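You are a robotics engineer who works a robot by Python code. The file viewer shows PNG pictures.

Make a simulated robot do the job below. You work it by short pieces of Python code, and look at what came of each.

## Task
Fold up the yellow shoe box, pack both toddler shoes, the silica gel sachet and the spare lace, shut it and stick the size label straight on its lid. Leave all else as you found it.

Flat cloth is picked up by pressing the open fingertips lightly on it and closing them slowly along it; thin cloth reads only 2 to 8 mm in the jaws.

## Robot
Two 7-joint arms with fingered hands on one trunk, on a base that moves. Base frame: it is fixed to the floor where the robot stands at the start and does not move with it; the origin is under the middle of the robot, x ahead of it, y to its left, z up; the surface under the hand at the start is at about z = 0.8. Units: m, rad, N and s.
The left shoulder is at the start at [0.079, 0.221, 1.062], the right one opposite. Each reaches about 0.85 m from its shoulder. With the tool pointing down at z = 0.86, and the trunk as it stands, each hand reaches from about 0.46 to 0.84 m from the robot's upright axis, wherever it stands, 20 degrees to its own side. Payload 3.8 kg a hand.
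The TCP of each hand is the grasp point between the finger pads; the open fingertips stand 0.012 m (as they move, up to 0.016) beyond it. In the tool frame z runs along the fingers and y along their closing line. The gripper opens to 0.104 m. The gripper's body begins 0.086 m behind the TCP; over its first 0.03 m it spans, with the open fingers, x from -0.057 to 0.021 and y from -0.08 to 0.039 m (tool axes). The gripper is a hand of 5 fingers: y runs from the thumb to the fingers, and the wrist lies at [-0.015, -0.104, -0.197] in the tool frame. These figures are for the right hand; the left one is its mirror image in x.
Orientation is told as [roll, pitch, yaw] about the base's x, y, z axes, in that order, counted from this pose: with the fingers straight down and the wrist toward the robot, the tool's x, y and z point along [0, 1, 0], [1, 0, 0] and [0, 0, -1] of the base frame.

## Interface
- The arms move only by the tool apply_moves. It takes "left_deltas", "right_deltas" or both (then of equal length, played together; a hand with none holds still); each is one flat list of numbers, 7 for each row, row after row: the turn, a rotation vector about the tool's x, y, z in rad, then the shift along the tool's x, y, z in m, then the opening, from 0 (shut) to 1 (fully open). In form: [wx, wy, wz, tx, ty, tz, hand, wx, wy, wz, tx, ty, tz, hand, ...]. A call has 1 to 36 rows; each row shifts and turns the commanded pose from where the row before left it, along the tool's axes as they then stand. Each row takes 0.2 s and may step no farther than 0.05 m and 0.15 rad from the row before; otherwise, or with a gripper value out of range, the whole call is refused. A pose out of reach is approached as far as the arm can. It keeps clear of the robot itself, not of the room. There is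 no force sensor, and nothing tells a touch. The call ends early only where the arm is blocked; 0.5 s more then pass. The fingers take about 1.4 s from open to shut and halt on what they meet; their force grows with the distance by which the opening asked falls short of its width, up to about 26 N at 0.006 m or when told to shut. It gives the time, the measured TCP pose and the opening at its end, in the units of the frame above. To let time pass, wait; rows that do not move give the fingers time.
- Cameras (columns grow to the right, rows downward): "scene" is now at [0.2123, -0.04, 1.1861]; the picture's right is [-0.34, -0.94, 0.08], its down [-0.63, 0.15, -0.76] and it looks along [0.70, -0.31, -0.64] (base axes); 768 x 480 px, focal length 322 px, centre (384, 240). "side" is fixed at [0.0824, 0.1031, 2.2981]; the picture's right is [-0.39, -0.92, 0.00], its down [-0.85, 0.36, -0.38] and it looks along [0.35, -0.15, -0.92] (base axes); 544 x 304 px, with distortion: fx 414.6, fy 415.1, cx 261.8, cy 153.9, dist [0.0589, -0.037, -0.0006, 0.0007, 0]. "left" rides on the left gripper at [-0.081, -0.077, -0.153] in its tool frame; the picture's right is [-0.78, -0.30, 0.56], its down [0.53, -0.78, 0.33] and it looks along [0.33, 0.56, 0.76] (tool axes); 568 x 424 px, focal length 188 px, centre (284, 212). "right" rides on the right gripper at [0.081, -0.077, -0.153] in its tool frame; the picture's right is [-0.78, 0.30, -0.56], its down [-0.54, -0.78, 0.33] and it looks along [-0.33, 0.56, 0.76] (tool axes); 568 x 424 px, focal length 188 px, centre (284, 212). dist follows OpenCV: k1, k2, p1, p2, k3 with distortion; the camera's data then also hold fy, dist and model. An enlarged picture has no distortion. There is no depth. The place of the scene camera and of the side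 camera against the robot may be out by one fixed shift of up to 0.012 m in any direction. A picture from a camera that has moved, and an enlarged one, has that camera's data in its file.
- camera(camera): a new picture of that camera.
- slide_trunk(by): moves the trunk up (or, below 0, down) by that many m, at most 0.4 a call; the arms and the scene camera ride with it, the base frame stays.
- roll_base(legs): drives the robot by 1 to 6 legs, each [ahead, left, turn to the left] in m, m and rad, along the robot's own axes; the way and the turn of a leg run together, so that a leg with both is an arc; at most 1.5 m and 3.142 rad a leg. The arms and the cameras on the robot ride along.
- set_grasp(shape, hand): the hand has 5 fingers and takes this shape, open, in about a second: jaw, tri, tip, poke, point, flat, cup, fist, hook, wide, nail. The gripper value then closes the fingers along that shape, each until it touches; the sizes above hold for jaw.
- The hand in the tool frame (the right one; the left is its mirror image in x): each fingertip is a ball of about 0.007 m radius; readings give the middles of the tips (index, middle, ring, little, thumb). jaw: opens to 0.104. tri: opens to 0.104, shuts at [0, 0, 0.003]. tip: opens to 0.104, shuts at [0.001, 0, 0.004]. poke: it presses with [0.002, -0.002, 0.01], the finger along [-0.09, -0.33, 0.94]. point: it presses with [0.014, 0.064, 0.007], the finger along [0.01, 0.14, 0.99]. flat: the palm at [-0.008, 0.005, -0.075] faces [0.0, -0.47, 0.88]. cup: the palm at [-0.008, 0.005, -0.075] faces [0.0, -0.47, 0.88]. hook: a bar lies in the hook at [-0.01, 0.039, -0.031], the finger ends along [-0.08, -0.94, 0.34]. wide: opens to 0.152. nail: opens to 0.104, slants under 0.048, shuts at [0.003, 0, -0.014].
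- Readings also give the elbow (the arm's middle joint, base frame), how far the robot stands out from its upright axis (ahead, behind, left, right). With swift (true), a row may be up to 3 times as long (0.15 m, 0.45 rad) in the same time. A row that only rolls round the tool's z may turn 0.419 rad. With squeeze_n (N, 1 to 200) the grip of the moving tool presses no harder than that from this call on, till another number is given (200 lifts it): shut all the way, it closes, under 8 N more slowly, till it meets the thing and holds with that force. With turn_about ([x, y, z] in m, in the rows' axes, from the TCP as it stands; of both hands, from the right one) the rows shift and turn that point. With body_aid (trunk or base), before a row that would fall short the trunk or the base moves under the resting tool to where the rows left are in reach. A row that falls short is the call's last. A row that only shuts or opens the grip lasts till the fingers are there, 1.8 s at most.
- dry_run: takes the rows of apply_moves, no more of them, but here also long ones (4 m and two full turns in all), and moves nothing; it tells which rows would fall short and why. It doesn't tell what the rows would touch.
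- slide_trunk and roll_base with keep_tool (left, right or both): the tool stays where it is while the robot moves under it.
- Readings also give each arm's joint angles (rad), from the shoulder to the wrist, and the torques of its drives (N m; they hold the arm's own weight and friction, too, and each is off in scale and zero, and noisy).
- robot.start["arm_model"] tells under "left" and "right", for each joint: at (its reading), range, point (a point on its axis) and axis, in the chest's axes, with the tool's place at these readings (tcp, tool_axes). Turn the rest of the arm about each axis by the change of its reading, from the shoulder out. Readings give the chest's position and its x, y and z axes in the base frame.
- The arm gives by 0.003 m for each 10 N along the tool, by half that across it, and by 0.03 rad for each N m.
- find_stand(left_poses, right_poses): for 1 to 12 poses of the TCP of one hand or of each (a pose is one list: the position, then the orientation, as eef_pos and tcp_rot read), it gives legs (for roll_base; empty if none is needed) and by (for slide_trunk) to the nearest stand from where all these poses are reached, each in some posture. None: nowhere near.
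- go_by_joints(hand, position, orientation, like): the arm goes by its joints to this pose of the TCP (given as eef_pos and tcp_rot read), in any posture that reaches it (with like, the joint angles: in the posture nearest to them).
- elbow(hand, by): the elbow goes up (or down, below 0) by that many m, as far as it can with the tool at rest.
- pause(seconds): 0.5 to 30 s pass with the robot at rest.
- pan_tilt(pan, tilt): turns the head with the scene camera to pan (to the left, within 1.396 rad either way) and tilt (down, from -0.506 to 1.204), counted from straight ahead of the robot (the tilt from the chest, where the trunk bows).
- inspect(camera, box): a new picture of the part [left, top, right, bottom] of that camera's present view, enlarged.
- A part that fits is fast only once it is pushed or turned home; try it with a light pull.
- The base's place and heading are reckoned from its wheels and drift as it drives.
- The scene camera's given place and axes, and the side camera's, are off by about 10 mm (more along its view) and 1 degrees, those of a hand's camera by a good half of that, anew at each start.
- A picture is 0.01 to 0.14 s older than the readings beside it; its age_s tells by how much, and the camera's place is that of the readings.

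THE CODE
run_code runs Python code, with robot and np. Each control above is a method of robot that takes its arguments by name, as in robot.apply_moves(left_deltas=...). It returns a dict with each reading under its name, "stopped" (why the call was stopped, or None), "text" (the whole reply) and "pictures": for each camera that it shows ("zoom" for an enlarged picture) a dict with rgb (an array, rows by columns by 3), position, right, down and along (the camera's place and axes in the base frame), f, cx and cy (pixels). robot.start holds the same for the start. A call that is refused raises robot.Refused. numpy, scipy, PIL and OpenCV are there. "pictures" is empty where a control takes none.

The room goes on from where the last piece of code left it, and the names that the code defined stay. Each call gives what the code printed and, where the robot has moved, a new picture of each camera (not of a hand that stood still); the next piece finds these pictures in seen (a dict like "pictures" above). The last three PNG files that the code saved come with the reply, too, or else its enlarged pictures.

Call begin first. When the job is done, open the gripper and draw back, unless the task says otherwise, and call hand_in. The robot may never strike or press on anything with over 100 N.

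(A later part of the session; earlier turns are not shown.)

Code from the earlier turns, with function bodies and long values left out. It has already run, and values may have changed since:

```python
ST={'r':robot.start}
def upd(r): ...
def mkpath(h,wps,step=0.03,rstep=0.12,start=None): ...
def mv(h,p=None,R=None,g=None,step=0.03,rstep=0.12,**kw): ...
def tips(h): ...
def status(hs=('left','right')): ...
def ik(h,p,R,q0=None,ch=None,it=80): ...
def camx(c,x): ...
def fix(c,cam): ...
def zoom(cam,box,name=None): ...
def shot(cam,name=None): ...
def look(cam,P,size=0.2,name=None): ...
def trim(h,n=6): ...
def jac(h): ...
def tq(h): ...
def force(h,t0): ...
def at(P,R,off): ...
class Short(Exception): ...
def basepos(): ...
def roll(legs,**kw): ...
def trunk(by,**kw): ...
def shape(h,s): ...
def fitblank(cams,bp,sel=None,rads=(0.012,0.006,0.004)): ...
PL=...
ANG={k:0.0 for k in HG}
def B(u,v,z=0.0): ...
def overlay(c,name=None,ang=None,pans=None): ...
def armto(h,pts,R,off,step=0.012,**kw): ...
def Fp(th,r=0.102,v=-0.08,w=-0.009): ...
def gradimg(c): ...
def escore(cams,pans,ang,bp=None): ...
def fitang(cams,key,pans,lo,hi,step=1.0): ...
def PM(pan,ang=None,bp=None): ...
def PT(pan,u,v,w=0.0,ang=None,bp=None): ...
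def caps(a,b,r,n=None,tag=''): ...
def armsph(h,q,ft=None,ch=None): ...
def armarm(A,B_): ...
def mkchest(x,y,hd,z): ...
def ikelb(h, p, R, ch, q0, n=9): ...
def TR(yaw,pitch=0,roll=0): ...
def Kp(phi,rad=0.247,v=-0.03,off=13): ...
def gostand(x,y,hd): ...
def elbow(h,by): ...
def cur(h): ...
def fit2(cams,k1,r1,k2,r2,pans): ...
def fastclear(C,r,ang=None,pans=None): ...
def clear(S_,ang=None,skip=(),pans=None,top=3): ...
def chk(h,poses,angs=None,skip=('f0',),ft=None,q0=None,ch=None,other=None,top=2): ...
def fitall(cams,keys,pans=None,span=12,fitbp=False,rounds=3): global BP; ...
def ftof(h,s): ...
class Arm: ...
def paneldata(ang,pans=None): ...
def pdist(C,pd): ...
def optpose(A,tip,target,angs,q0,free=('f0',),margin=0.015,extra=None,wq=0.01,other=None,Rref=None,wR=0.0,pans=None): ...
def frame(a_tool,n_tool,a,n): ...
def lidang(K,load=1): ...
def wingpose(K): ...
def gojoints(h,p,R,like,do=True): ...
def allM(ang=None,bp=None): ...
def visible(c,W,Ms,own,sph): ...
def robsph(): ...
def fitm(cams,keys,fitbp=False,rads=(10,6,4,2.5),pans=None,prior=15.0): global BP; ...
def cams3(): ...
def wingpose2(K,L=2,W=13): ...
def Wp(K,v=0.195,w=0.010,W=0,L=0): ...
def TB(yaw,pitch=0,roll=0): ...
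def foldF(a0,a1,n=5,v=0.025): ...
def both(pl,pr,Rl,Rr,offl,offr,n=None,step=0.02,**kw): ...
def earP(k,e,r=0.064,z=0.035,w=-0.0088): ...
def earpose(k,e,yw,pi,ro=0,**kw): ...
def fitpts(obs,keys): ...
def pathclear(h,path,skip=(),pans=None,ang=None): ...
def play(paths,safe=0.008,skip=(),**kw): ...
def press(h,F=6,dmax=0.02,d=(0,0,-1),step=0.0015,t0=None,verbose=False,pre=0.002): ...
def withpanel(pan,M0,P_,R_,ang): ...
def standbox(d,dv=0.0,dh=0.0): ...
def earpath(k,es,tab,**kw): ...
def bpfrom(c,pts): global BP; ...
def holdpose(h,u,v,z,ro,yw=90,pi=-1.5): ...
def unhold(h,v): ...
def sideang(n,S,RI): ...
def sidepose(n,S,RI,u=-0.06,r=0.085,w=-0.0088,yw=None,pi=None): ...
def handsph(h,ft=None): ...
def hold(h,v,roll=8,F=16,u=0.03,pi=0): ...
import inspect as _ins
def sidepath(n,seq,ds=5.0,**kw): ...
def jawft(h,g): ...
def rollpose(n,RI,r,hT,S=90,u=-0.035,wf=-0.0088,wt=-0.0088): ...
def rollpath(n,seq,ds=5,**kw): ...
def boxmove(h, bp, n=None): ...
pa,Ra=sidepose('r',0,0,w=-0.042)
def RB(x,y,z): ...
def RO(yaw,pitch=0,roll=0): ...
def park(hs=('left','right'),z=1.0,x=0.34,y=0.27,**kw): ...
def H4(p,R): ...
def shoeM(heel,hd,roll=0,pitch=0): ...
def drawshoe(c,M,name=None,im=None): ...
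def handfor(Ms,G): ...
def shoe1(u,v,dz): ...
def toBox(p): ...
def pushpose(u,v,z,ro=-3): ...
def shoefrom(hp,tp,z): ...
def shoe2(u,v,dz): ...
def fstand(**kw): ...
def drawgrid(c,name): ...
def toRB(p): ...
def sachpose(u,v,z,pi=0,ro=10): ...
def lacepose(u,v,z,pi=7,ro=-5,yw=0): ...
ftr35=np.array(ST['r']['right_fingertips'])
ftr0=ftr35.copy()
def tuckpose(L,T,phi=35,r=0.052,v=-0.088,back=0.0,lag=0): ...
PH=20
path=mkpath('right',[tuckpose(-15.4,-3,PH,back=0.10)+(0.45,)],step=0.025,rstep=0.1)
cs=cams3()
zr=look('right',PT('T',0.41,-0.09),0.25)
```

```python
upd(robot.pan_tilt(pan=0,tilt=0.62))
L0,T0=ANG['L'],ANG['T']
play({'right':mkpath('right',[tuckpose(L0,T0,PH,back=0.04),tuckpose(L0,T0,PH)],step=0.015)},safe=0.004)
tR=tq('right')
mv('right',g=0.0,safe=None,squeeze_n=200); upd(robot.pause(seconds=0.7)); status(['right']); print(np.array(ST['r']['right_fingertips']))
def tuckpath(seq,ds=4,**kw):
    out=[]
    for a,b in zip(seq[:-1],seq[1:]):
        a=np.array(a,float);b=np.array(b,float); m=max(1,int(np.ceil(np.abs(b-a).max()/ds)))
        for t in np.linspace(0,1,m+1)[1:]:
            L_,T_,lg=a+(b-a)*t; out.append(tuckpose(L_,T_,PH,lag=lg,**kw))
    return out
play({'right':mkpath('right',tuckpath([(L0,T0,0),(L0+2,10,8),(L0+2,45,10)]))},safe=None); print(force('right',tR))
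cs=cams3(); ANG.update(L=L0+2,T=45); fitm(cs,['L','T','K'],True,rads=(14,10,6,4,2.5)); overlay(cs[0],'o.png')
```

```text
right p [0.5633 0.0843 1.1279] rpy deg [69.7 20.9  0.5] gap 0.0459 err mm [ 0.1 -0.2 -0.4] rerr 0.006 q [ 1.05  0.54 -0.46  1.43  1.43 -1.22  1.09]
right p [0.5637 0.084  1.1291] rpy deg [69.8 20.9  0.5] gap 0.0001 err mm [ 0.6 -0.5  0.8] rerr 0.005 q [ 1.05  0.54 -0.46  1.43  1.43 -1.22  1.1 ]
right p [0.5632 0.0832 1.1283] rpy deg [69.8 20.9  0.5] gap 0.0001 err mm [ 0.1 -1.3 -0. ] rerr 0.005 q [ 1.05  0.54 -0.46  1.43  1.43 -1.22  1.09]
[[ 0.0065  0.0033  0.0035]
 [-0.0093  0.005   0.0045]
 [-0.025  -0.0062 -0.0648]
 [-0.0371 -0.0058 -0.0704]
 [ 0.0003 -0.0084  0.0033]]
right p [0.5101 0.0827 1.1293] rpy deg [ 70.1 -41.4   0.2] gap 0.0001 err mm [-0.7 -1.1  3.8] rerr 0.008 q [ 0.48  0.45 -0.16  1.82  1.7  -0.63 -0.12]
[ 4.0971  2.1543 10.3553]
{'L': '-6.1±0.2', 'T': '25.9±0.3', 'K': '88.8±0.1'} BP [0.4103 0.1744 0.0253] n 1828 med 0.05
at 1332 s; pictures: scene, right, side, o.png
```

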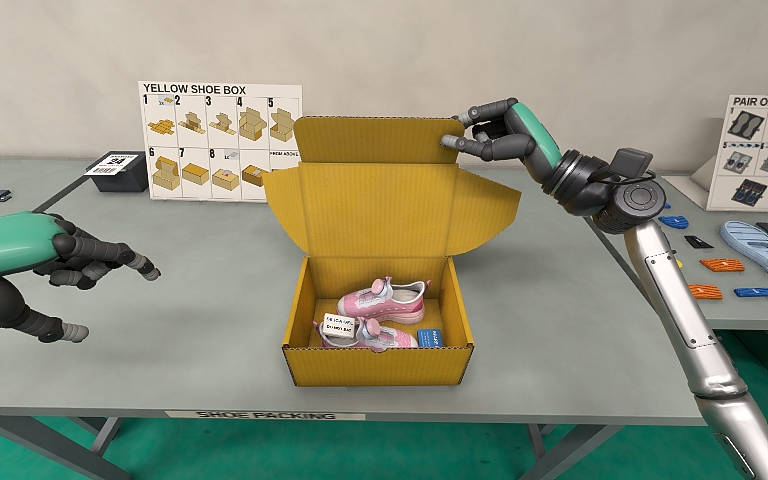

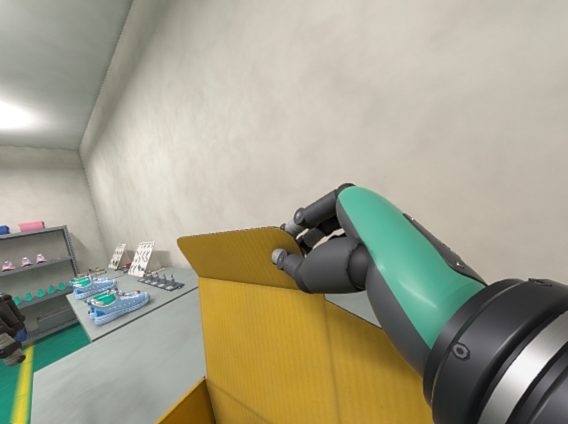

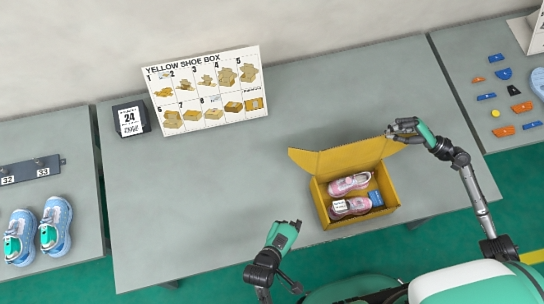

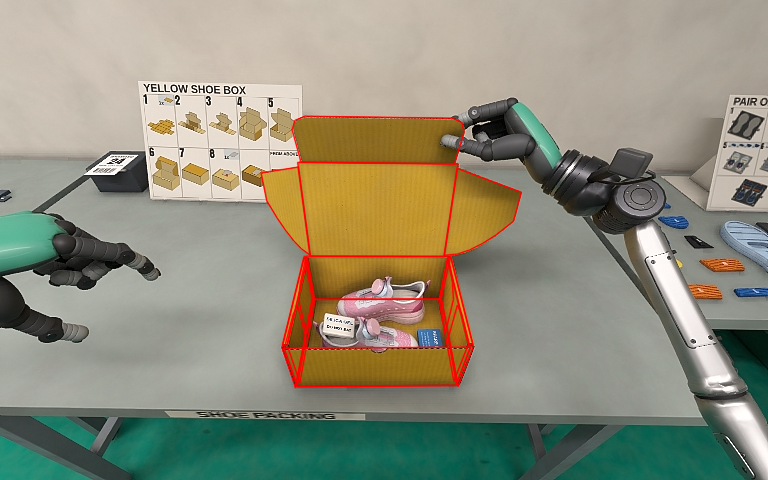

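```python
def inpan(k,p): return (np.linalg.inv(PM(k))@np.r_[p,1])[:3]
for t in tips('right')[[0,1,4]]: print(inpan('T',t))
play({'right':mkpath('right',tuckpath([(L0+2,45,10),(L0+2,60,0),(L0+3,80,0)]))},safe=None); print(force('right',tR))
cs=cams3(); ANG.update(L=-8,T=70); fitm(cs,['L','T','K'],True,rads=(14,10,6,4,2.5)); overlay(cs[0],'o.png')
for t in tips('right')[[0,1,4]]: print(inpan('T',t))
```

```text
[ 0.4281 -0.0859 -0.0077]
[ 0.4077 -0.0956 -0.0085]
[ 0.4202 -0.0903  0.0043]
right p [0.49   0.0847 1.1018] rpy deg [ 70.1 -66.9   0.7] gap 0.0001 err mm [-0.5 -0.9  0.4] rerr 0.011 q [ 0.38  0.21 -0.01  1.7   2.06 -0.87 -0.99]
[ 3.8552 -4.7705  3.65  ]
{'L': '-11.8±0.2', 'T': '81.3±0.2', 'K': '88.7±0.1'} BP [0.4096 0.1748 0.0238] n 1753 med 0.27
[ 0.4305 -0.0854 -0.0057]
[ 0.4126 -0.0927 -0.0066]
[ 0.4223 -0.0908  0.0055]
at 1334 s; pictures: scene, right, side, o.png
```

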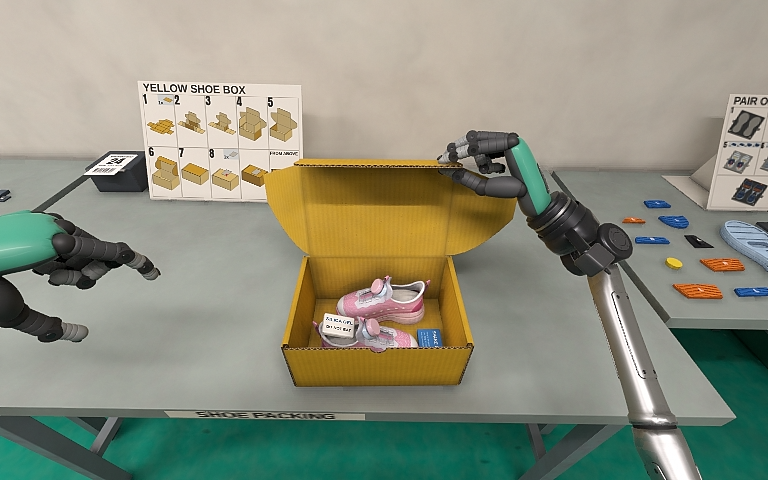

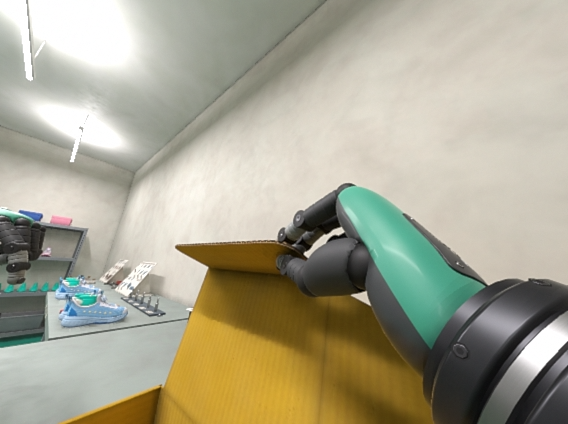

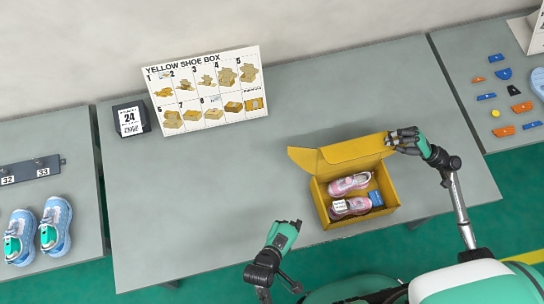

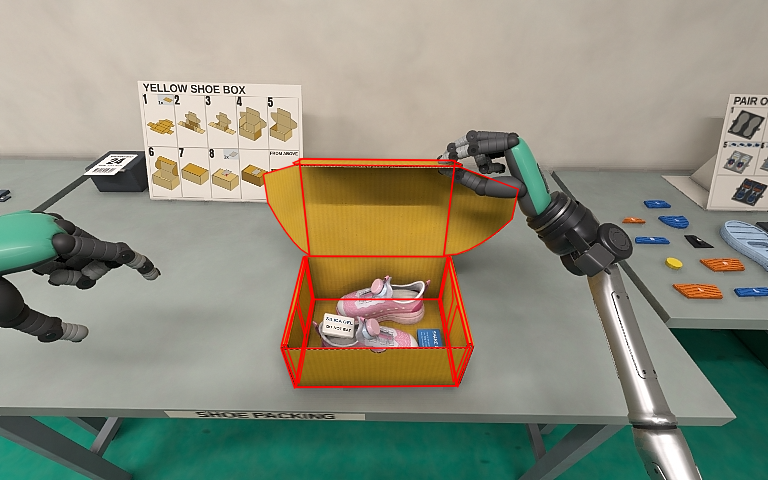

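```python
path=mkpath('right',tuckpath([(L0+3,80,0),(-14,110,-5)]))
chk('right',[(path[-1][0],path[-1][1])],[{'L':-14,'T':110}],skip=('f0','f1','th'),top=3)
play({'right':path},safe=None); print(force('right',tR))
cs=cams3(); ANG.update(L=-14,T=108); fitm(cs,['L','T','K'],True,rads=(14,10,6,4,2.5))
play({'right':mkpath('right',tuckpath([(-14,110,-5),(-14,78,0)]))},safe=None)
mv('right',g=0.45,safe=None,quiet=True); upd(robot.pause(seconds=0.8))
cs=cams3(); ANG.update(L=-14,T=76); fitm(cs,['L','T','K'],True,rads=(14,10,6,4,2.5)); print(clear(cur('right')))
```

```text
0 e0 [ 0.47  0.07  0.08  1.4   2.22 -1.25 -1.54] [('f2/T', 15), ('th0/T', 20), ('f3/T', 26)] 
right p [0.4905 0.0861 1.0756] rpy deg [139.3 -89.6 -68.4] gap 0.0001 err mm [-2.   0.1  0.8] rerr 0.01 q [ 0.46  0.14 -0.    1.41  2.33 -1.18 -1.59]
[ 3.6798 -4.0807  1.2644]
{'L': '-13.6±0.2', 'T': '111.2±0.1', 'K': '88.8±0.1'} BP [0.4102 0.1753 0.031 ] n 1706 med 0.06
right p [0.4983 0.0883 1.1031] rpy deg [ 70.3 -62.7   1.4] gap 0.0001 err mm [-0.9  1.1 -0.3] rerr 0.003 q [ 0.42  0.35 -0.13  1.69  2.19 -0.74 -0.96]
{'L': '-13.7±0.2', 'T': '73.5±0.2', 'K': '88.9±0.1'} BP [0.4122 0.1756 0.0412] n 1717 med 0.07
[('f0/T', 16), ('f2/T', 17), ('f1/T', 17)]
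at 1341 s; pictures: scene, right, side
```

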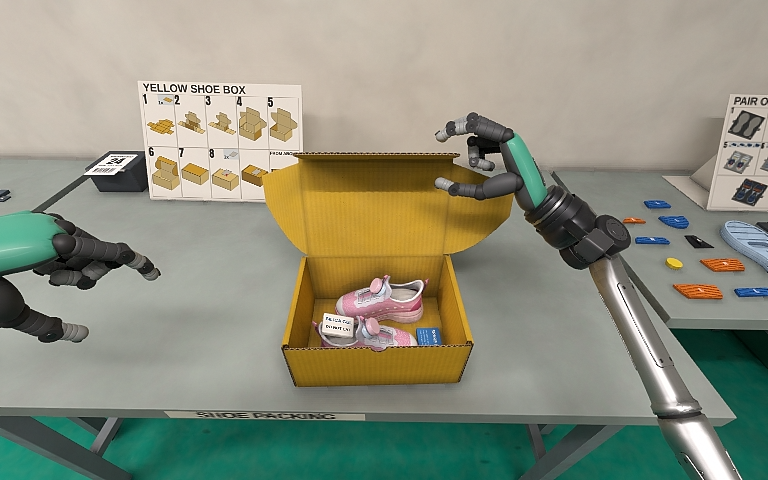

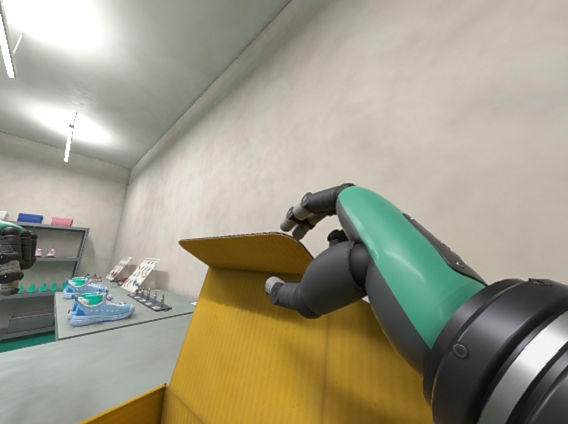

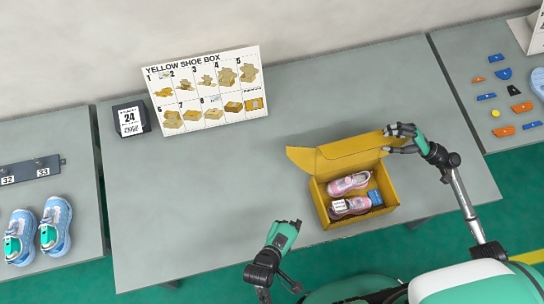

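```python
play({'right':mkpath('right',[tuckpose(-14,78,PH,back=0.05),tuckpose(-14,78,PH,back=0.10)],step=0.02)},safe=0.004)
park(['right'],z=1.03,x=0.40,y=0.25)
shape('right','jaw'); shape('left','point'); upd(robot.pan_tilt(pan=0,tilt=0.72))
def wingpose(n,W,L,r=0.08,hh=0.085,yw=None,pi=-45,ro=0,w=-0.0088):
    s=1 if n=='l' else -1; h='left' if s>0 else 'right'
    yw=np.interp(W,[-45,0,45,90,130],[118,100,85,72,58]) if yw is None else yw
    R=TB(-s*yw,pi,s*ro); return at(PT('W'+n,0.2016+hh,s*(0.1175+r),w,{'W'+n:W,'L':L}),R,np.array([-s*0.0135,0.062,0.001])),R
WS=[(-40,-14,0.09,-0.02),(-20,-5,0.088,-0.012),(0,0,0.085,-0.009),(30,0,0.08,-0.009),(60,-4,0.08,-0.009),(90,-10,0.08,-0.009),(128,-18,0.08,-0.009)]
chk('left',[wingpose('l',W,L,r,w=w) for W,L,r,w in WS],[{'Wl':W,'L':L} for W,L,r,w in WS],skip=(),top=3,q0=[0.8,0.6,-0.4,1.5,1.5,-1.0,-0.8])
def wallpose(h,v,z): R=TB(0,0); return at(PT('F',-(0.0865+z),v,0),R,[0,0,0.003]),R
chk('right',[wallpose('right',0.05,z) for z in (0.16,0.09)],skip=(),ft=jawft('right',0.25),top=3,q0=[0.6,0.5,-0.7,2.1,0.3,-1.6,0.8])
```

```text
right p [ 0.4738 -0.0062  1.1184] rpy deg [ 70.1 -62.9   2. ] gap 0.0466 err mm [-1.1  0.6 -0.6] rerr 0.005 q [ 0.34  0.49  0.06  1.72  2.3  -0.88 -0.9 ]
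right p [ 0.3428 -0.0838  1.0317] rpy deg [ -0.1 -20.1  45.4] gap 0.0466 err mm [-2.2 -0.9  1.7] rerr 0.005 q [-0.39  1.08  0.65  2.34  1.65 -0.99 -0.37]
0 e140 [ 1.27  0.38 -0.43  0.38  1.8  -1.96 -1.79] [('f3/Wl', 28), ('f2/Wl', 35), ('f0/Wl', 43)] 
1 e86 [ 1.24  0.43 -0.36  0.38  1.81 -1.96 -1.76] [('f2/Wl', 6), ('f3/Wl', 6), ('f1/Wl', 18)] 
2 e33 [ 1.19  0.46 -0.29  0.38  1.82 -1.96 -1.75] [('f0/Wl', 1), ('th/Wl', 9), ('f1/Wl', 17)] 
3 e0 [ 0.82  0.55 -0.14  0.91  1.95 -1.78 -1.51] [('f0/Wl', 0), ('th/Wl', 18), ('f1/Wl', 47)] 
4 e0 [ 0.47  0.6  -0.    1.4   1.98 -1.51 -1.33] [('f0/Wl', 0), ('th/Wl', 28), ('f1/Wl', 56)] 
5 e0 [ 0.29  0.59  0.04  1.7   1.91 -1.25 -1.19] [('f0/Wl', 0), ('th/Wl', 36), ('f1/Wl', 58)] 
6 e0 [ 0.2   0.54 -0.04  1.92  1.65 -0.91 -0.96] [('f0/Wl', 0), ('th/Wl', 39), ('f1/Wl', 50)] 
0 e0 [ 1.01  0.23 -1.18  2.13  0.37 -1.98  1.3 ] [('f0/F', 39), ('f1/F', 39), ('th/F', 39)] 
1 e0 [ 0.92  0.3  -1.29  2.08  0.26 -1.82  1.34] [('th/F', 10), ('f0/F', 11), ('f1/F', 11)]
at 1350 s; pictures: scene, right, left, side
```

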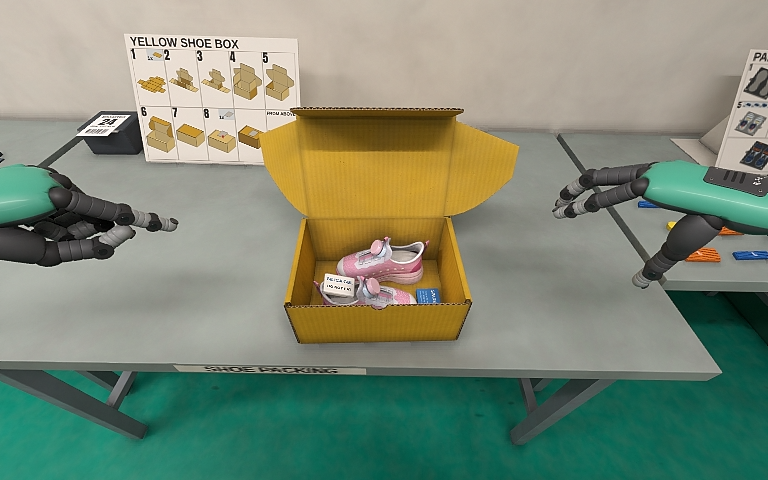

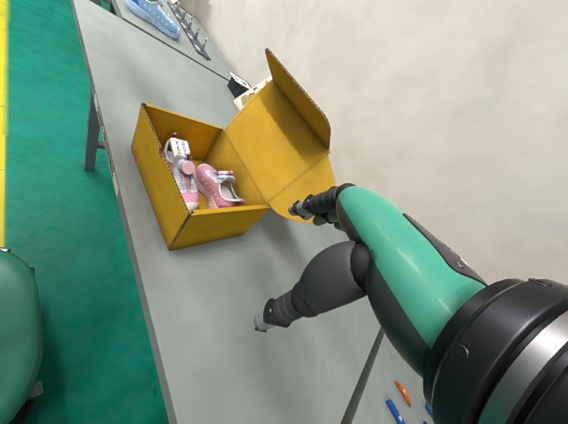

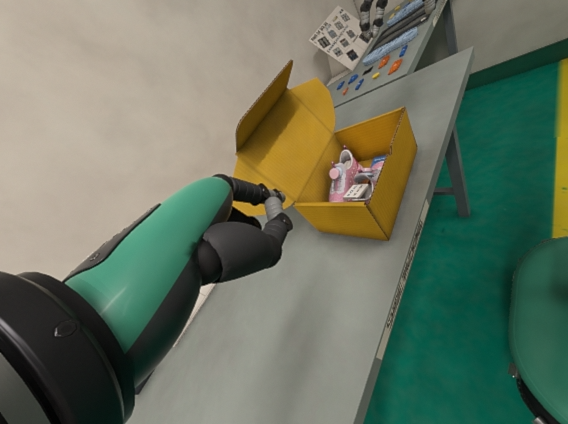

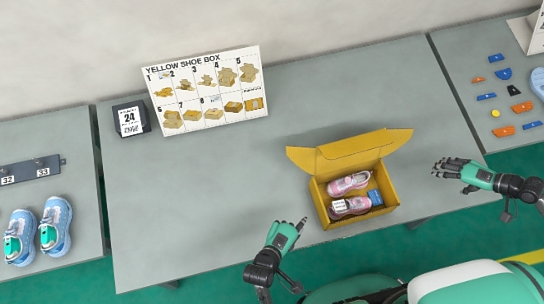

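```python
shape('left','jaw')
def wingpose1(n,W,L,yw,pi,ro=0,r=0.075,hh=0.078,w=-0.0088,g=0.8,up=0):
    s=1 if n=='l' else -1; h='left' if s>0 else 'right'
    R=TB(s*yw,pi,s*ro); return at(PT('W'+n,0.2016+hh+up,s*(0.1175+r),w,{'W'+n:W,'L':L}),R,jawft(h,g)[0]),R,g
W1=[(-40,-14,-45,-8,0),(-20,-3,-30,-14,0),(0,4,-20,-20,0),(30,4,-10,-20,-8),(60,-2,-5,-16,-18),(75,-5,-5,-14,-25)]
q0=[0.8,0.6,-0.4,1.5,0.8,-1.4,0.2]
chk('left',[wingpose1('l',*W1[0],w=-0.025,up=up)[:2] for up in (0.10,0.05,0)],skip=(),top=3,q0=q0,ft=jawft('left',0.8))
chk('left',[wingpose1('l',*x)[:2] for x in W1],[{'Wl':x[0],'L':x[1]} for x in W1],skip=('f0',),top=3,q0=q0,ft=jawft('left',0.8))
for x,y,hd in [(-0.058,0.162,0.7),(-0.09,0.22,0),(-0.10,0.26,0)]:
    ch=mkchest(x,y,hd,1.19); print(x,y)
    chk('left',[wingpose1('l',*W1[0],w=-0.025,up=0.10)[:2]],skip=(),top=1,q0=q0,ch=ch)
    for v in (0.05,-0.03): chk('right',[wallpose('right',v,z) for z in (0.15,)],skip=(),ft=jawft('right',0.25),top=1,q0=[0.6,0.5,-0.7,2.1,0.3,-1.6,0.8],ch=ch)
```

```text
0 e0 [ 1.12  0.54 -0.4   1.35  1.12 -1.46 -0.41] [('f0/Wl', 38), ('f1/Wl', 46), ('f2/Wl', 56)] 
1 e0 [ 0.97  0.57 -0.38  1.44  1.12 -1.39 -0.41] [('f0/Wl', 12), ('f1/Wl', 17), ('f2/Wl', 21)] 
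2 e0 [ 0.84  0.6  -0.37  1.5   1.11 -1.31 -0.43] [('f1/Wl', -9), ('f0/Wl', -9), ('f2/Wl', 2)] 
0 e0 [ 0.81  0.65 -0.35  1.55  1.15 -1.31 -0.42] [('f1/Wl', -8), ('f2/Wl', -8), ('f3/Wl', 2)] 
1 e0 [ 0.53  0.77 -0.23  1.93  0.96 -1.17 -0.02] [('f1/Wl', -9), ('f2/Wl', -5), ('f3/Wl', 9)] 
2 e0 [ 0.26  0.83 -0.11  2.19  0.72 -1.07  0.27] [('f1/Wl', -9), ('f2/Wl', 0), ('f3/Wl', 15)] 
3 e0 [ 0.07  0.78 -0.02  2.36  0.61 -1.11  0.49] [('f1/Wl', -2), ('f2/Wl', 15), ('palm/Wl', 27)] 
4 e0 [ 0.06  0.72 -0.    2.42  0.66 -1.2   0.61] [('f1/Wl', 15), ('palm/Wl', 28), ('f2/Wl', 31)] 
5 e0 [ 0.07  0.69  0.01  2.4   0.77 -1.18  0.62] [('f1/Wl', 15), ('f2/Wl', 32), ('palm/Wl', 38)] 
-0.058 0.162
0 e0 [ 1.13  0.54 -0.39  1.36  1.12 -1.47 -0.4 ] [('f0/Wl', 46)] 
0 e0 [ 1.01  0.23 -1.19  2.14  0.35 -1.98  1.31] [('f0/F', 30)] 
0 e0 [ 0.74  0.4  -0.93  2.34  0.25 -1.98  1.05] [('f0/F', 30)] 
-0.09 0.22
0 e0 [ 1.22  0.41 -0.46  1.23  1.04 -1.42 -0.37] [('f0/Wl', 46)] 
0 e0 [ 0.73  0.25 -0.89  2.19  0.16 -1.95  0.94] [('f0/F', 30)] 
0 e0 [ 0.63  0.49 -0.71  2.34  0.3  -1.87  0.86] [('f0/F', 30)] 
-0.1 0.26
0 e0 [ 1.26  0.33 -0.51  1.17  0.99 -1.38 -0.34] [('f0/Wl', 46)] 
0 e0 [ 0.69  0.37 -0.8   2.25  0.23 -1.91  0.89] [('f0/F', 30)] 
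0 e0 [ 0.57  0.6  -0.59  2.35  0.4  -1.8   0.82] [('f0/F', 30)]
at 1351 s; pictures: scene, left, side
```

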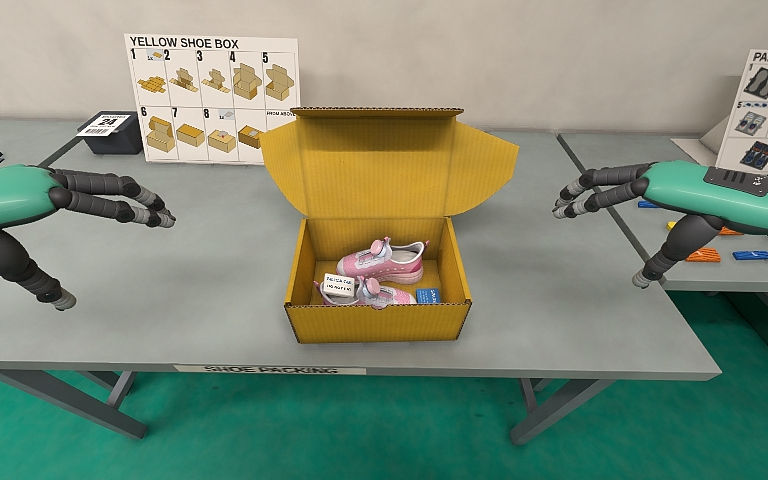

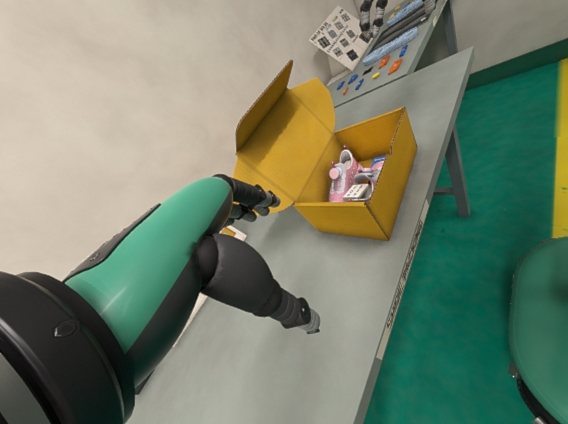

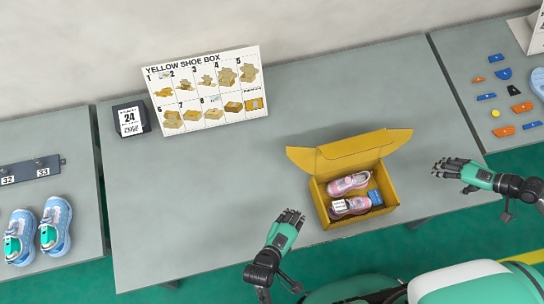

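```python
def wingpose2(n,W,L,r=0.08,w=-0.0088,g=1.0,yw=0,hh=0.085,ph=15,out=0.0):
    s=1 if n=='l' else -1; h='left' if s>0 else 'right'
    R=TB(s*yw,-L*0.8,-s*(90-ph)); ft=jawft(h,g)
    return at(PT('W'+n,0.2016+hh,s*(0.1175+r),w,{'W'+n:W,'L':L}),R,(ft[0]+ft[1])/2)-R[:,2]*out,R,g
W2=[(-40,-14,0.088,-0.024,1,-12),(-20,-4,0.086,-0.016,1,-8),(0,2,0.085,-0.010,1,0),(30,2,0.082,-0.009,1,0),(60,-3,0.08,-0.009,1,0),(90,-10,0.08,-0.009,0.7,0),(128,-18,0.08,-0.009,0.6,8)]
q0=[1.0,0.5,-0.3,1.4,1.4,-1.2,-1.0]
for x,y,hd in [(-0.058,0.162,0.7),(-0.08,0.23,2)]:
    ch=mkchest(x,y,hd,1.19); print(x,y)
    qr,e=ik('right',*wallpose('right',-0.04,0.09),[0.6,0.5,-0.7,2.1,0.3,-1.6,0.8],ch); o=armsph('right',qr,jawft('right',0),ch); print(qr,e)
    chk('left',[wingpose2('l',-40,-14,0.088,-0.034,1,-12,out=b)[:2] for b in (0.06,0.03,0)],skip=(),top=2,q0=q0,ch=ch)
    for x_ in W2: chk('left',[wingpose2('l',*x_)[:2]],[{'Wl':x_[0],'L':x_[1]}],skip=(),top=4,q0=q0,ft=jawft('left',x_[4]),ch=ch,other=o)
```

```text
-0.058 0.162
[ 0.5185  0.4352 -0.9014  2.307   0.0807 -1.8037  0.9683] 2.597172856330932e-06
0 e0 [ 0.89  0.54 -0.11  0.96  1.67 -1.43  0.25] [('f0/Wl', 22), ('f1/Wl', 26)] 
1 e0 [ 0.81  0.52 -0.11  1.08  1.66 -1.38  0.31] [('f0/Wl', 9), ('f1/Wl', 11)] 
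2 e0 [ 0.75  0.5  -0.12  1.18  1.64 -1.32  0.35] [('f0/Wl', -3), ('f1/Wl', 1)] 
0 e0 [ 0.72  0.51 -0.1   1.22  1.65 -1.33  0.36] [('f0/Wl', -7), ('f1/Wl', -5), ('f2/Wl', 5), ('f3/Wl', 15)] ('upper/cam', 211)
0 e0 [ 0.45  0.58  0.05  1.52  1.72 -1.22  0.34] [('f0/Wl', -6), ('f1/Wl', -5), ('f2/Wl', 4), ('f3/Wl', 16)] ('th/cam', 222)
0 e0 [ 0.14  0.57  0.2   1.84  1.69 -1.04  0.38] [('f1/Wl', -6), ('f0/Wl', -6), ('f2/Wl', 2), ('f3/Wl', 16)] ('th/cam', 187)
0 e0 [-0.03  0.55  0.28  2.01  1.69 -1.02  0.4 ] [('f0/Wl', -2), ('f1/Wl', 1), ('f2/Wl', 6), ('f3/Wl', 21)] ('th/cam', 154)
0 e0 [-0.09  0.55  0.27  2.15  1.59 -1.01  0.58] [('f0/Wl', -2), ('f1/Wl', 2), ('f2/Wl', 9), ('f3/Wl', 28)] ('th/cam', 116)
0 e0 [ 0.03  0.55  0.15  2.18  1.43 -1.03  0.83] [('f0/Wl', -2), ('f1/Wl', 2), ('f2/Wl', 10), ('f3/Wl', 27)] ('th/cam', 102)
0 e0 [ 0.19  0.42 -0.04  2.21  1.01 -1.08  1.21] [('f0/Wl', -1), ('f1/Wl', 1), ('f2/Wl', 7), ('f3/Wl', 18)] ('th/palm', 96)
-0.08 0.23
[ 0.4179  0.6522 -0.6837  2.3726  0.2391 -1.6759  0.9057] 0.00012987630338004904
0 e0 [ 0.94  0.4  -0.18  0.96  1.59 -1.34  0.3 ] [('f0/Wl', 22), ('f1/Wl', 26)] 
1 e0 [ 0.88  0.38 -0.2   1.06  1.57 -1.28  0.35] [('f0/Wl', 9), ('f1/Wl', 11)] 
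2 e0 [ 0.83  0.36 -0.22  1.14  1.55 -1.24  0.39] [('f0/Wl', -3), ('f1/Wl', 1)] 
0 e0 [ 0.8   0.37 -0.2   1.18  1.55 -1.25  0.41] [('f0/Wl', -7), ('f1/Wl', -5), ('f2/Wl', 5), ('f3/Wl', 15)] ('th/palm', 242)
0 e0 [ 0.54  0.45 -0.09  1.52  1.58 -1.14  0.41] [('f0/Wl', -6), ('f1/Wl', -5), ('f2/Wl', 4), ('f3/Wl', 16)] ('th/cam', 222)
0 e0 [ 0.26  0.47  0.01  1.85  1.5  -0.96  0.49] [('f1/Wl', -6), ('f0/Wl', -6), ('f2/Wl', 2), ('f3/Wl', 16)] ('th/cam', 187)
0 e0 [ 0.1   0.48  0.05  2.02  1.47 -0.93  0.53] [('f0/Wl', -2), ('f1/Wl', 1), ('f2/Wl', 6), ('f3/Wl', 21)] ('th/cam', 154)
0 e0 [ 0.07  0.47  0.02  2.15  1.35 -0.94  0.72] [('f0/Wl', -2), ('f1/Wl', 2), ('f2/Wl', 9), ('f3/Wl', 28)] ('th/cam', 116)
0 e0 [ 0.2   0.43 -0.1   2.14  1.18 -1.01  0.95] [('f0/Wl', -2), ('f1/Wl', 2), ('f2/Wl', 10), ('f3/Wl', 27)] ('th/cam', 102)
0 e0 [ 0.32  0.24 -0.24  2.11  0.78 -1.09  1.27] [('f0/Wl', -1), ('f1/Wl', 1), ('f2/Wl', 7), ('f3/Wl', 18)] ('th/palm', 96)
at 1351 s; pictures: none, as the robot has not moved
```

```python
def wallpose(h,v,z,pi=-6,yw=0): R=TB(yw,pi); return at(PT('F',-(0.0865+z),v,0),R,[0,0,0.003]),R
def wallhold(h,v,F=11):
    play({h:mkpath(h,[wallpose(h,v,0.165,pi=-12)+(0.28,)],step=0.025)}); upd(robot.pause(seconds=0.5))
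    play({h:mkpath(h,[wallpose(h,v,0.13),wallpose(h,v,0.09)],step=0.012)},safe=0.003)
    mv(h,g=0.0,safe=None,quiet=True,squeeze_n=200); upd(robot.pause(seconds=0.6))
    return press(h,F,dmax=0.012,step=0.002,pre=0.0005)
cs=cams3(); fitm(cs,['L','T','K','F','Wl','Wr'],True,rads=(6,4,2.5))
t0R=wallhold('right',-0.04)
Wl0,L0=ANG['Wl'],ANG['L']
pa=[wingpose2('l',Wl0,L0,0.085,-0.045,1,-12,out=b) for b in (0.10,0.05,0)]
path=mkpath('left',[(pa[0][0]+[-0.10,0.03,0.0],pa[0][1])]+pa,step=0.02,rstep=0.1)
print(pathclear('left',path,())); play({'left':path},safe=0.002)
```

```text
{'L': '-11.8±0.3', 'T': '71.8±0.2', 'K': '88.5±0.2', 'F': '89.3±0.1', 'Wl': '-39.5±0.3', 'Wr': '1.3±0.5'} BP [0.4126 0.1754 0.0387] n 2400 med 0.38
Traceback (most recent call last):
  File "code208", line 8, in <module>
    t0R=wallhold('right',-0.04)
  File "code208", line 3, in wallhold
    play({h:mkpath(h,[wallpose(h,v,0.165,pi=-12)+(0.28,)],step=0.025)}); upd(robot.pause(seconds=0.5))
    ~~~~^^^^^^^^^^^^^^^^^^^^^^^^^^^^^^^^^^^^^^^^^^^^^^^^^^^^^^^^^^^^^^^
  File "code79", line 16, in play
    return _play(paths,**kw)
  File "code23", line 11, in play
    if bad: raise Short('dry run (chunk %d): %s'%(i,bad))
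            ^^^^^^^^^^^^^^^^^^^^^^^^^^^^^^^^^^^^^^^^^^^^^
Short: dry run (chunk 0): {'right hand would fall short': 'row 3, 4, 5, 6, 7, 8, 9 (row 3: joint 4 at its end (1 is at the shoulder); short by 0.022 m and 0.07 rad; another posture of the arm reaches the last pose; with body_aid the robot looks for a place from which the rows are in reach)'}
at 1351 s; pictures: scene, side
```

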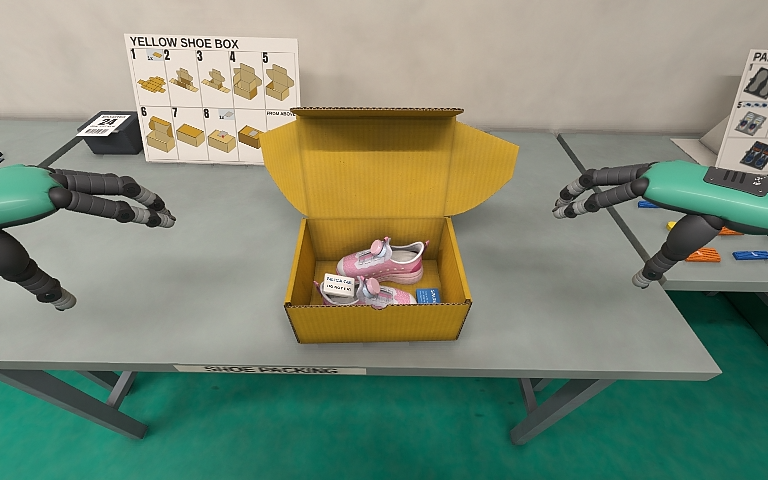

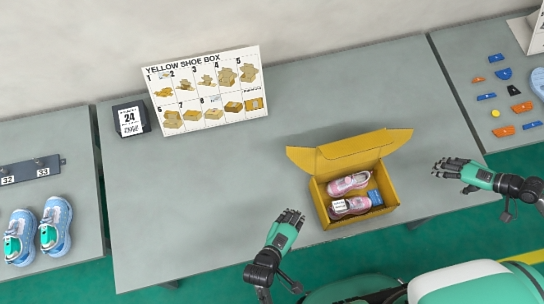

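```python
standbox(0.495,0.0)
cs=cams3(); fitm(cs,['L','T','K','F','Wl','Wr'],True,rads=(10,6,4,2.5))
def wallhold(h,v,F=11):
    s=1 if h=='right' else -1
    play({h:mkpath(h,[wallpose(h,v,0.175,pi=-8,yw=s*35)+(0.28,),wallpose(h,v,0.16,pi=-6)+(0.28,)],step=0.025)}); upd(robot.pause(seconds=0.5))
    play({h:mkpath(h,[wallpose(h,v,0.13,pi=-4),wallpose(h,v,0.09,pi=-3)],step=0.012)},safe=0.003)
    mv(h,g=0.0,safe=None,quiet=True,squeeze_n=200); upd(robot.pause(seconds=0.6))
    return press(h,F,dmax=0.012,step=0.002,pre=0.0005)
t0R=wallhold('right',-0.04)
Wl0,L0=ANG['Wl'],ANG['L']
pa=[wingpose2('l',Wl0,L0,0.085,-0.045,1,-12,out=b) for b in (0.08,0.04,0)]
path=mkpath('left',[(pa[0][0]+[-0.10,0.03,0.0],pa[0][1])]+pa,step=0.02,rstep=0.1)
print(pathclear('left',path,())); play({'left':path},safe=0.002)
```

```text
base [-0.0813  0.1524  0.0331] None
{'L': '-11.6±0.3', 'T': '72.0±0.2', 'K': '88.2±0.1', 'F': '89.2±0.1', 'Wl': '-39.4±0.3', 'Wr': '1.1±0.5'} BP [0.4115 0.1758 0.0398] n 2376 med 0.12
right p [0.3237 0.1318 0.9631] rpy deg [ 0.1 -6.3  2.2] gap 0.0284 err mm [-0.3 -0.5 -0.5] rerr 0.006 q [-1.08  2.56  1.09  2.35  0.86 -1.35  1.93]
Traceback (most recent call last):
  File "code209", line 9, in <module>
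    t0R=wallhold('right',-0.04)
  File "code209", line 6, in wallhold
    play({h:mkpath(h,[wallpose(h,v,0.13,pi=-4),wallpose(h,v,0.09,pi=-3)],step=0.012)},safe=0.003)
    ~~~~^^^^^^^^^^^^^^^^^^^^^^^^^^^^^^^^^^^^^^^^^^^^^^^^^^^^^^^^^^^^^^^^^^^^^^^^^^^^^^^^^^^^^^^^^
  File "code79", line 16, in play
    return _play(paths,**kw)
  File "code23", line 11, in play
    if bad: raise Short('dry run (chunk %d): %s'%(i,bad))
            ^^^^^^^^^^^^^^^^^^^^^^^^^^^^^^^^^^^^^^^^^^^^^
Short: dry run (chunk 0): {'right hand would fall short': 'row 3, 5, 6, 7 (row 3: joint 1, 2 at its end (1 is at the shoulder); short by 0.006 m and 0.0 rad; another posture of the arm reaches the last pose; with body_aid the robot looks for a place from which the rows are in reach)'}
at 1357 s; pictures: scene, right, left, side
```

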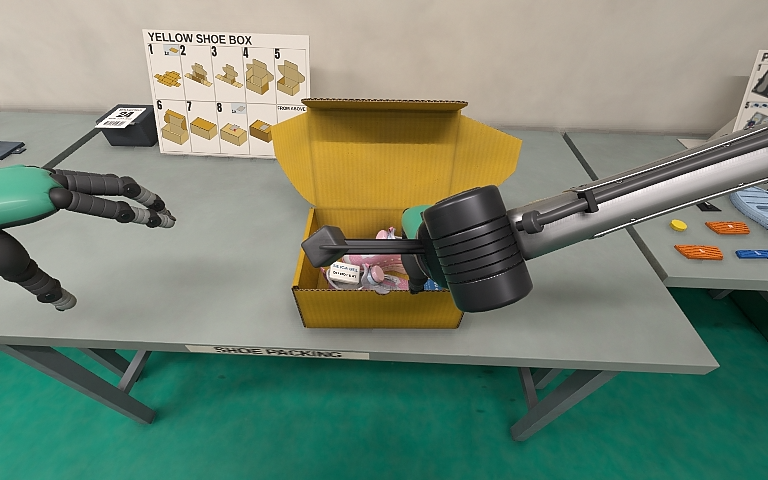

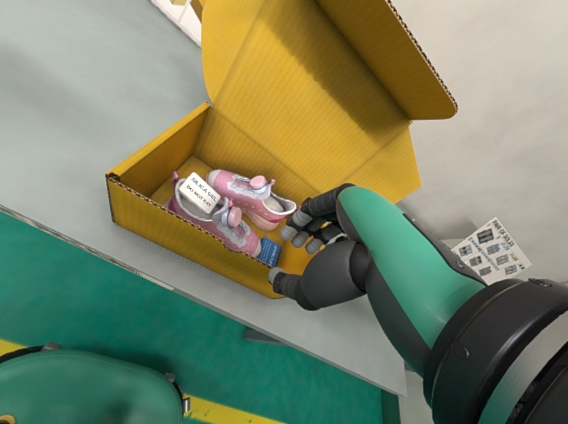

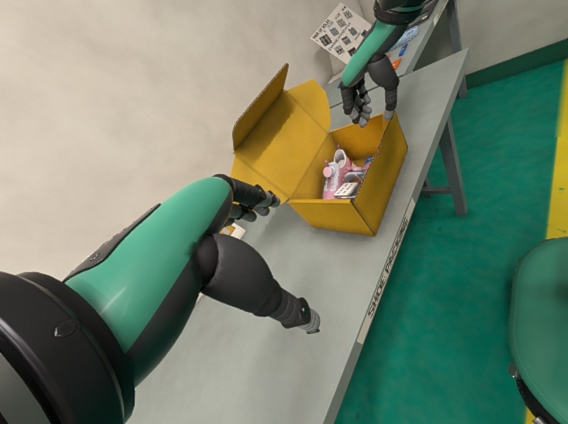

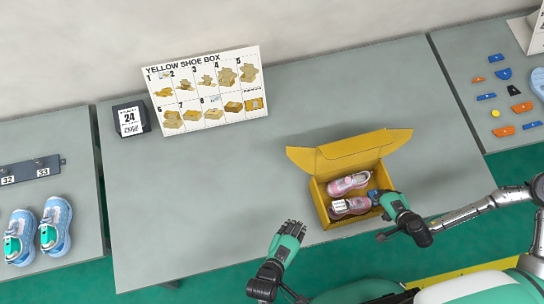

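```python
mv('right',*wallpose('right',-0.04,0.21,pi=-12),step=0.02)
gojoints('right',*wallpose('right',-0.04,0.20,pi=-14),[0.55,0.5,-0.8,2.3,0.15,-1.8,0.95])
```

```text
right p [0.3207 0.1323 1.0151] rpy deg [  0.1 -12.1   2.4] gap 0.0284 err mm [-2.3  0.1  1.6] rerr 0.004 q [-1.01  2.53  1.18  2.42  0.89 -1.44  1.92]
target q [ 0.7   0.4  -0.89  2.42  0.01 -1.93  0.96] 9.888708684075196e-07
   0.2 [ 0.3946 -0.0907  1.0577] ('f0/Wr', 122) ('cam/f0', 317)
   0.5 [ 0.3432 -0.2375  0.9987] ('th/table', 179) ('upper/upper', 332)
   0.8 [ 0.344  -0.0611  0.9362] ('th/Sr', 86) ('cam/f0', 302)
worst ('th/Sr', 27)
Traceback (most recent call last):
  File "code210", line 2, in <module>
    gojoints('right',*wallpose('right',-0.04,0.20,pi=-14),[0.55,0.5,-0.8,2.3,0.15,-1.8,0.95])
    ~~~~~~~~^^^^^^^^^^^^^^^^^^^^^^^^^^^^^^^^^^^^^^^^^^^^^^^^^^^^^^^^^^^^^^^^^^^^^^^^^^^^^^^^^
  File "code57", line 12, in gojoints
    r=upd(robot.go_by_joints(hand=h,position=[float(x) for x in toB(p)],orientation=[float(x) for x in R2rpy(Rb)],like=[float(x) for x in q1]))
          ~~~~~~~~~~~~~~~~~~^^^^^^^^^^^^^^^^^^^^^^^^^^^^^^^^^^^^^^^^^^^^^^^^^^^^^^^^^^^^^^^^^^^^^^^^^^^^^^^^^^^^^^^^^^^^^^^^^^^^^^^^^^^^^^^^^^
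Refused: it found no way there; nothing moved
at 1358 s; pictures: scene, right, side
```

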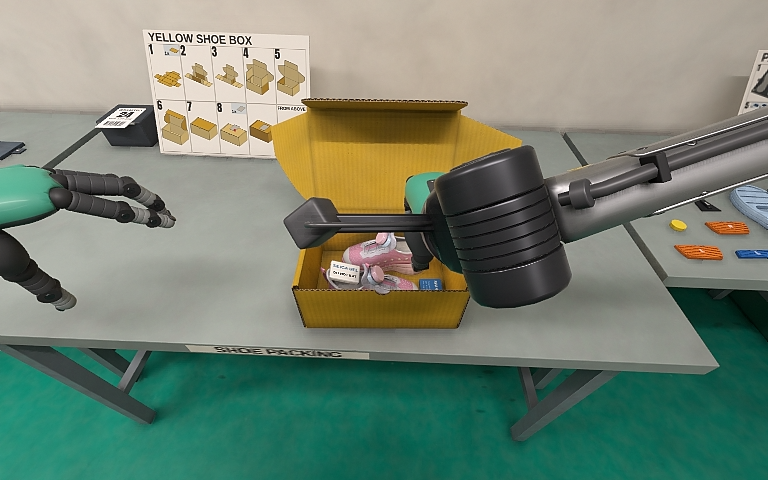

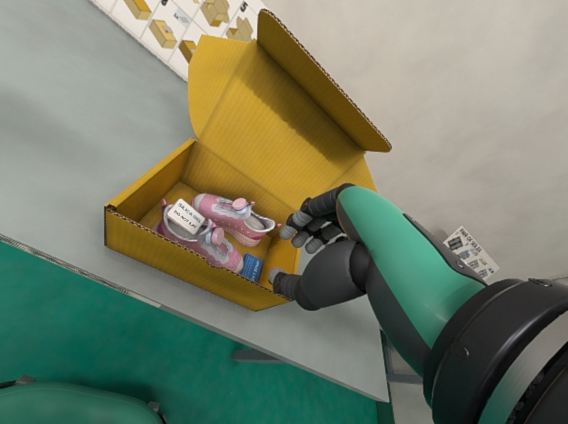

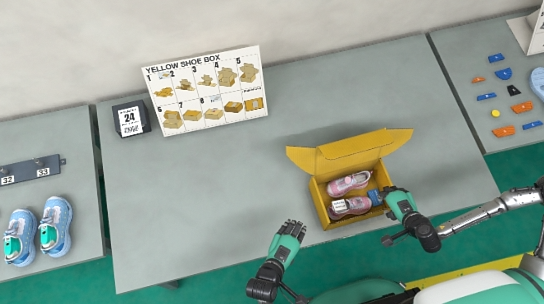

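```python
path=mkpath('right',[(B(-0.07,-0.10,0.22),TB(45,-12)),(B(-0.07,-0.17,0.22),TB(70,-10))],step=0.025)
print(pathclear('right',path,())); play({'right':path})
gojoints('right',B(-0.06,-0.10,0.21),TB(60,-5),[0.65,0.6,-0.7,2.1,1.1,-1.6,-0.2])
```

```text
((np.float64(0.08174785440330458), np.str_('th'), 0), [81, 81, 82, 82, 83, 83, 84, 84, 87, 92, 95])
right p [0.3474 0.0034 1.0191] rpy deg [  0.1 -10.   72.4] gap 0.0284 err mm [-1.   0.3 -0.6] rerr 0.003 q [-0.8   1.84  0.86  2.09  2.22 -0.76 -0.77]
target q [ 0.69  0.69 -0.41  2.15  1.21 -1.5  -0.15] 1.6276902071404207e-06
   0.2 [ 0.3464 -0.0764  1.0109] ('f0/Sr', 125) ('upper/upper', 332)
   0.5 [ 0.3376 -0.0962  0.9812] ('f0/Sr', 124) ('upper/upper', 332)
   0.8 [ 0.3499 -0.0115  0.9782] ('f0/Sr', 60) ('upper/upper', 332)
worst ('f0/Sr', 60)
right p [0.3543 0.0733 1.0103] rpy deg [-0.2 -5.  62.4] gap 0.0284 err mm [-1.3 -0.2  0.6] rerr 0.004 q [ 0.72  0.75 -0.46  2.15  1.25 -1.44 -0.14]
None
at 1364 s; pictures: scene, right, side
```

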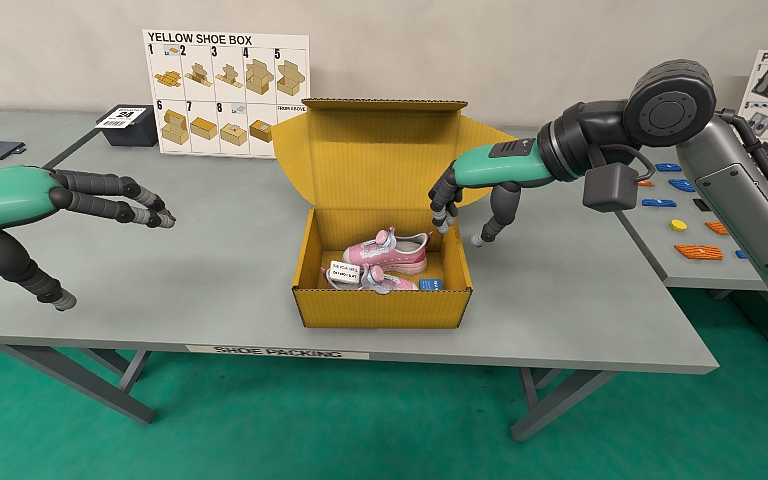

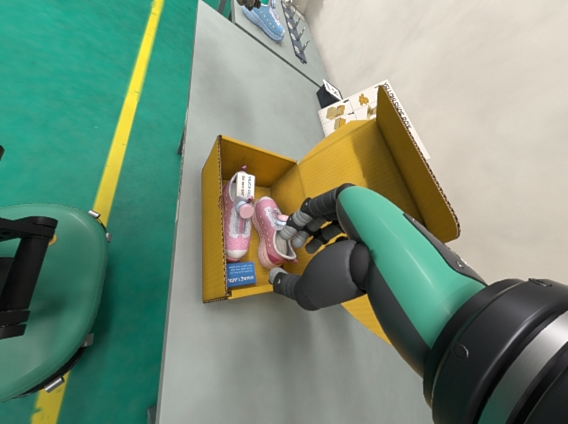

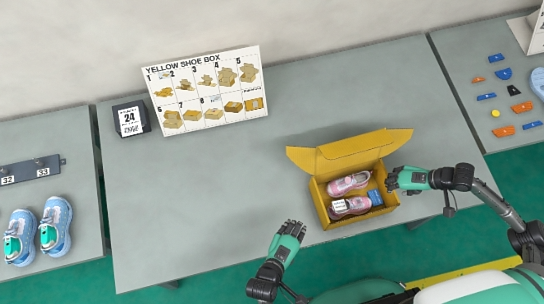

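```python
t0R=wallhold('right',-0.04)
Wl0,L0=ANG['Wl'],ANG['L']
pa=[wingpose2('l',Wl0,L0,0.085,-0.045,1,-12,out=b) for b in (0.08,0.04,0)]
path=mkpath('left',[(pa[0][0]+[-0.10,0.03,0.0],pa[0][1])]+pa,step=0.02,rstep=0.1)
print(pathclear('left',path,())); play({'left':path},safe=0.002)
```

```text
right p [0.3238 0.1318 0.9634] rpy deg [ 0.2 -6.   2.1] gap 0.0284 err mm [-0.2 -0.5 -0.2] rerr 0.005 q [ 0.66  0.41 -0.87  2.34  0.12 -1.9   0.98]
right p [0.3244 0.1316 0.8934] rpy deg [ 0.2 -3.   2.2] gap 0.0284 err mm [-0.8 -0.7 -0.2] rerr 0.003 q [ 0.54  0.47 -0.92  2.26  0.07 -1.73  1.01]
press right s 0.008 p [0.3264 0.1315 0.8925] err [ 1.2 -0.8  7.4] f [-2.  -2.1 13.7]
((np.float64(0.0014654626115564572), np.str_('f0'), 24), [166, 165, 165, 164, 164, 163, 157, 147, 137, 127, 117, 107, 97, 87, 77, 62, 49, 37, 30, 29, 35, 23, 16, 9, 1])
Traceback (most recent call last):
  File "code212", line 5, in <module>
    print(pathclear('left',path,())); play({'left':path},safe=0.002)
                                      ~~~~^^^^^^^^^^^^^^^^^^^^^^^^^^
  File "code79", line 15, in play
    if w[0]<safe: raise Short('clearance %s %s row %d: %s'%(h,w[1],w[2],out))
                  ^^^^^^^^^^^^^^^^^^^^^^^^^^^^^^^^^^^^^^^^^^^^^^^^^^^^^^^^^^^
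Short: clearance left f0 row 24: [166, 165, 165, 164, 164, 163, 157, 147, 137, 127, 117, 107, 97, 87, 77, 62, 49, 37, 30, 29, 35, 23, 16, 9, 1]
at 1373 s; pictures: scene, right, side
```

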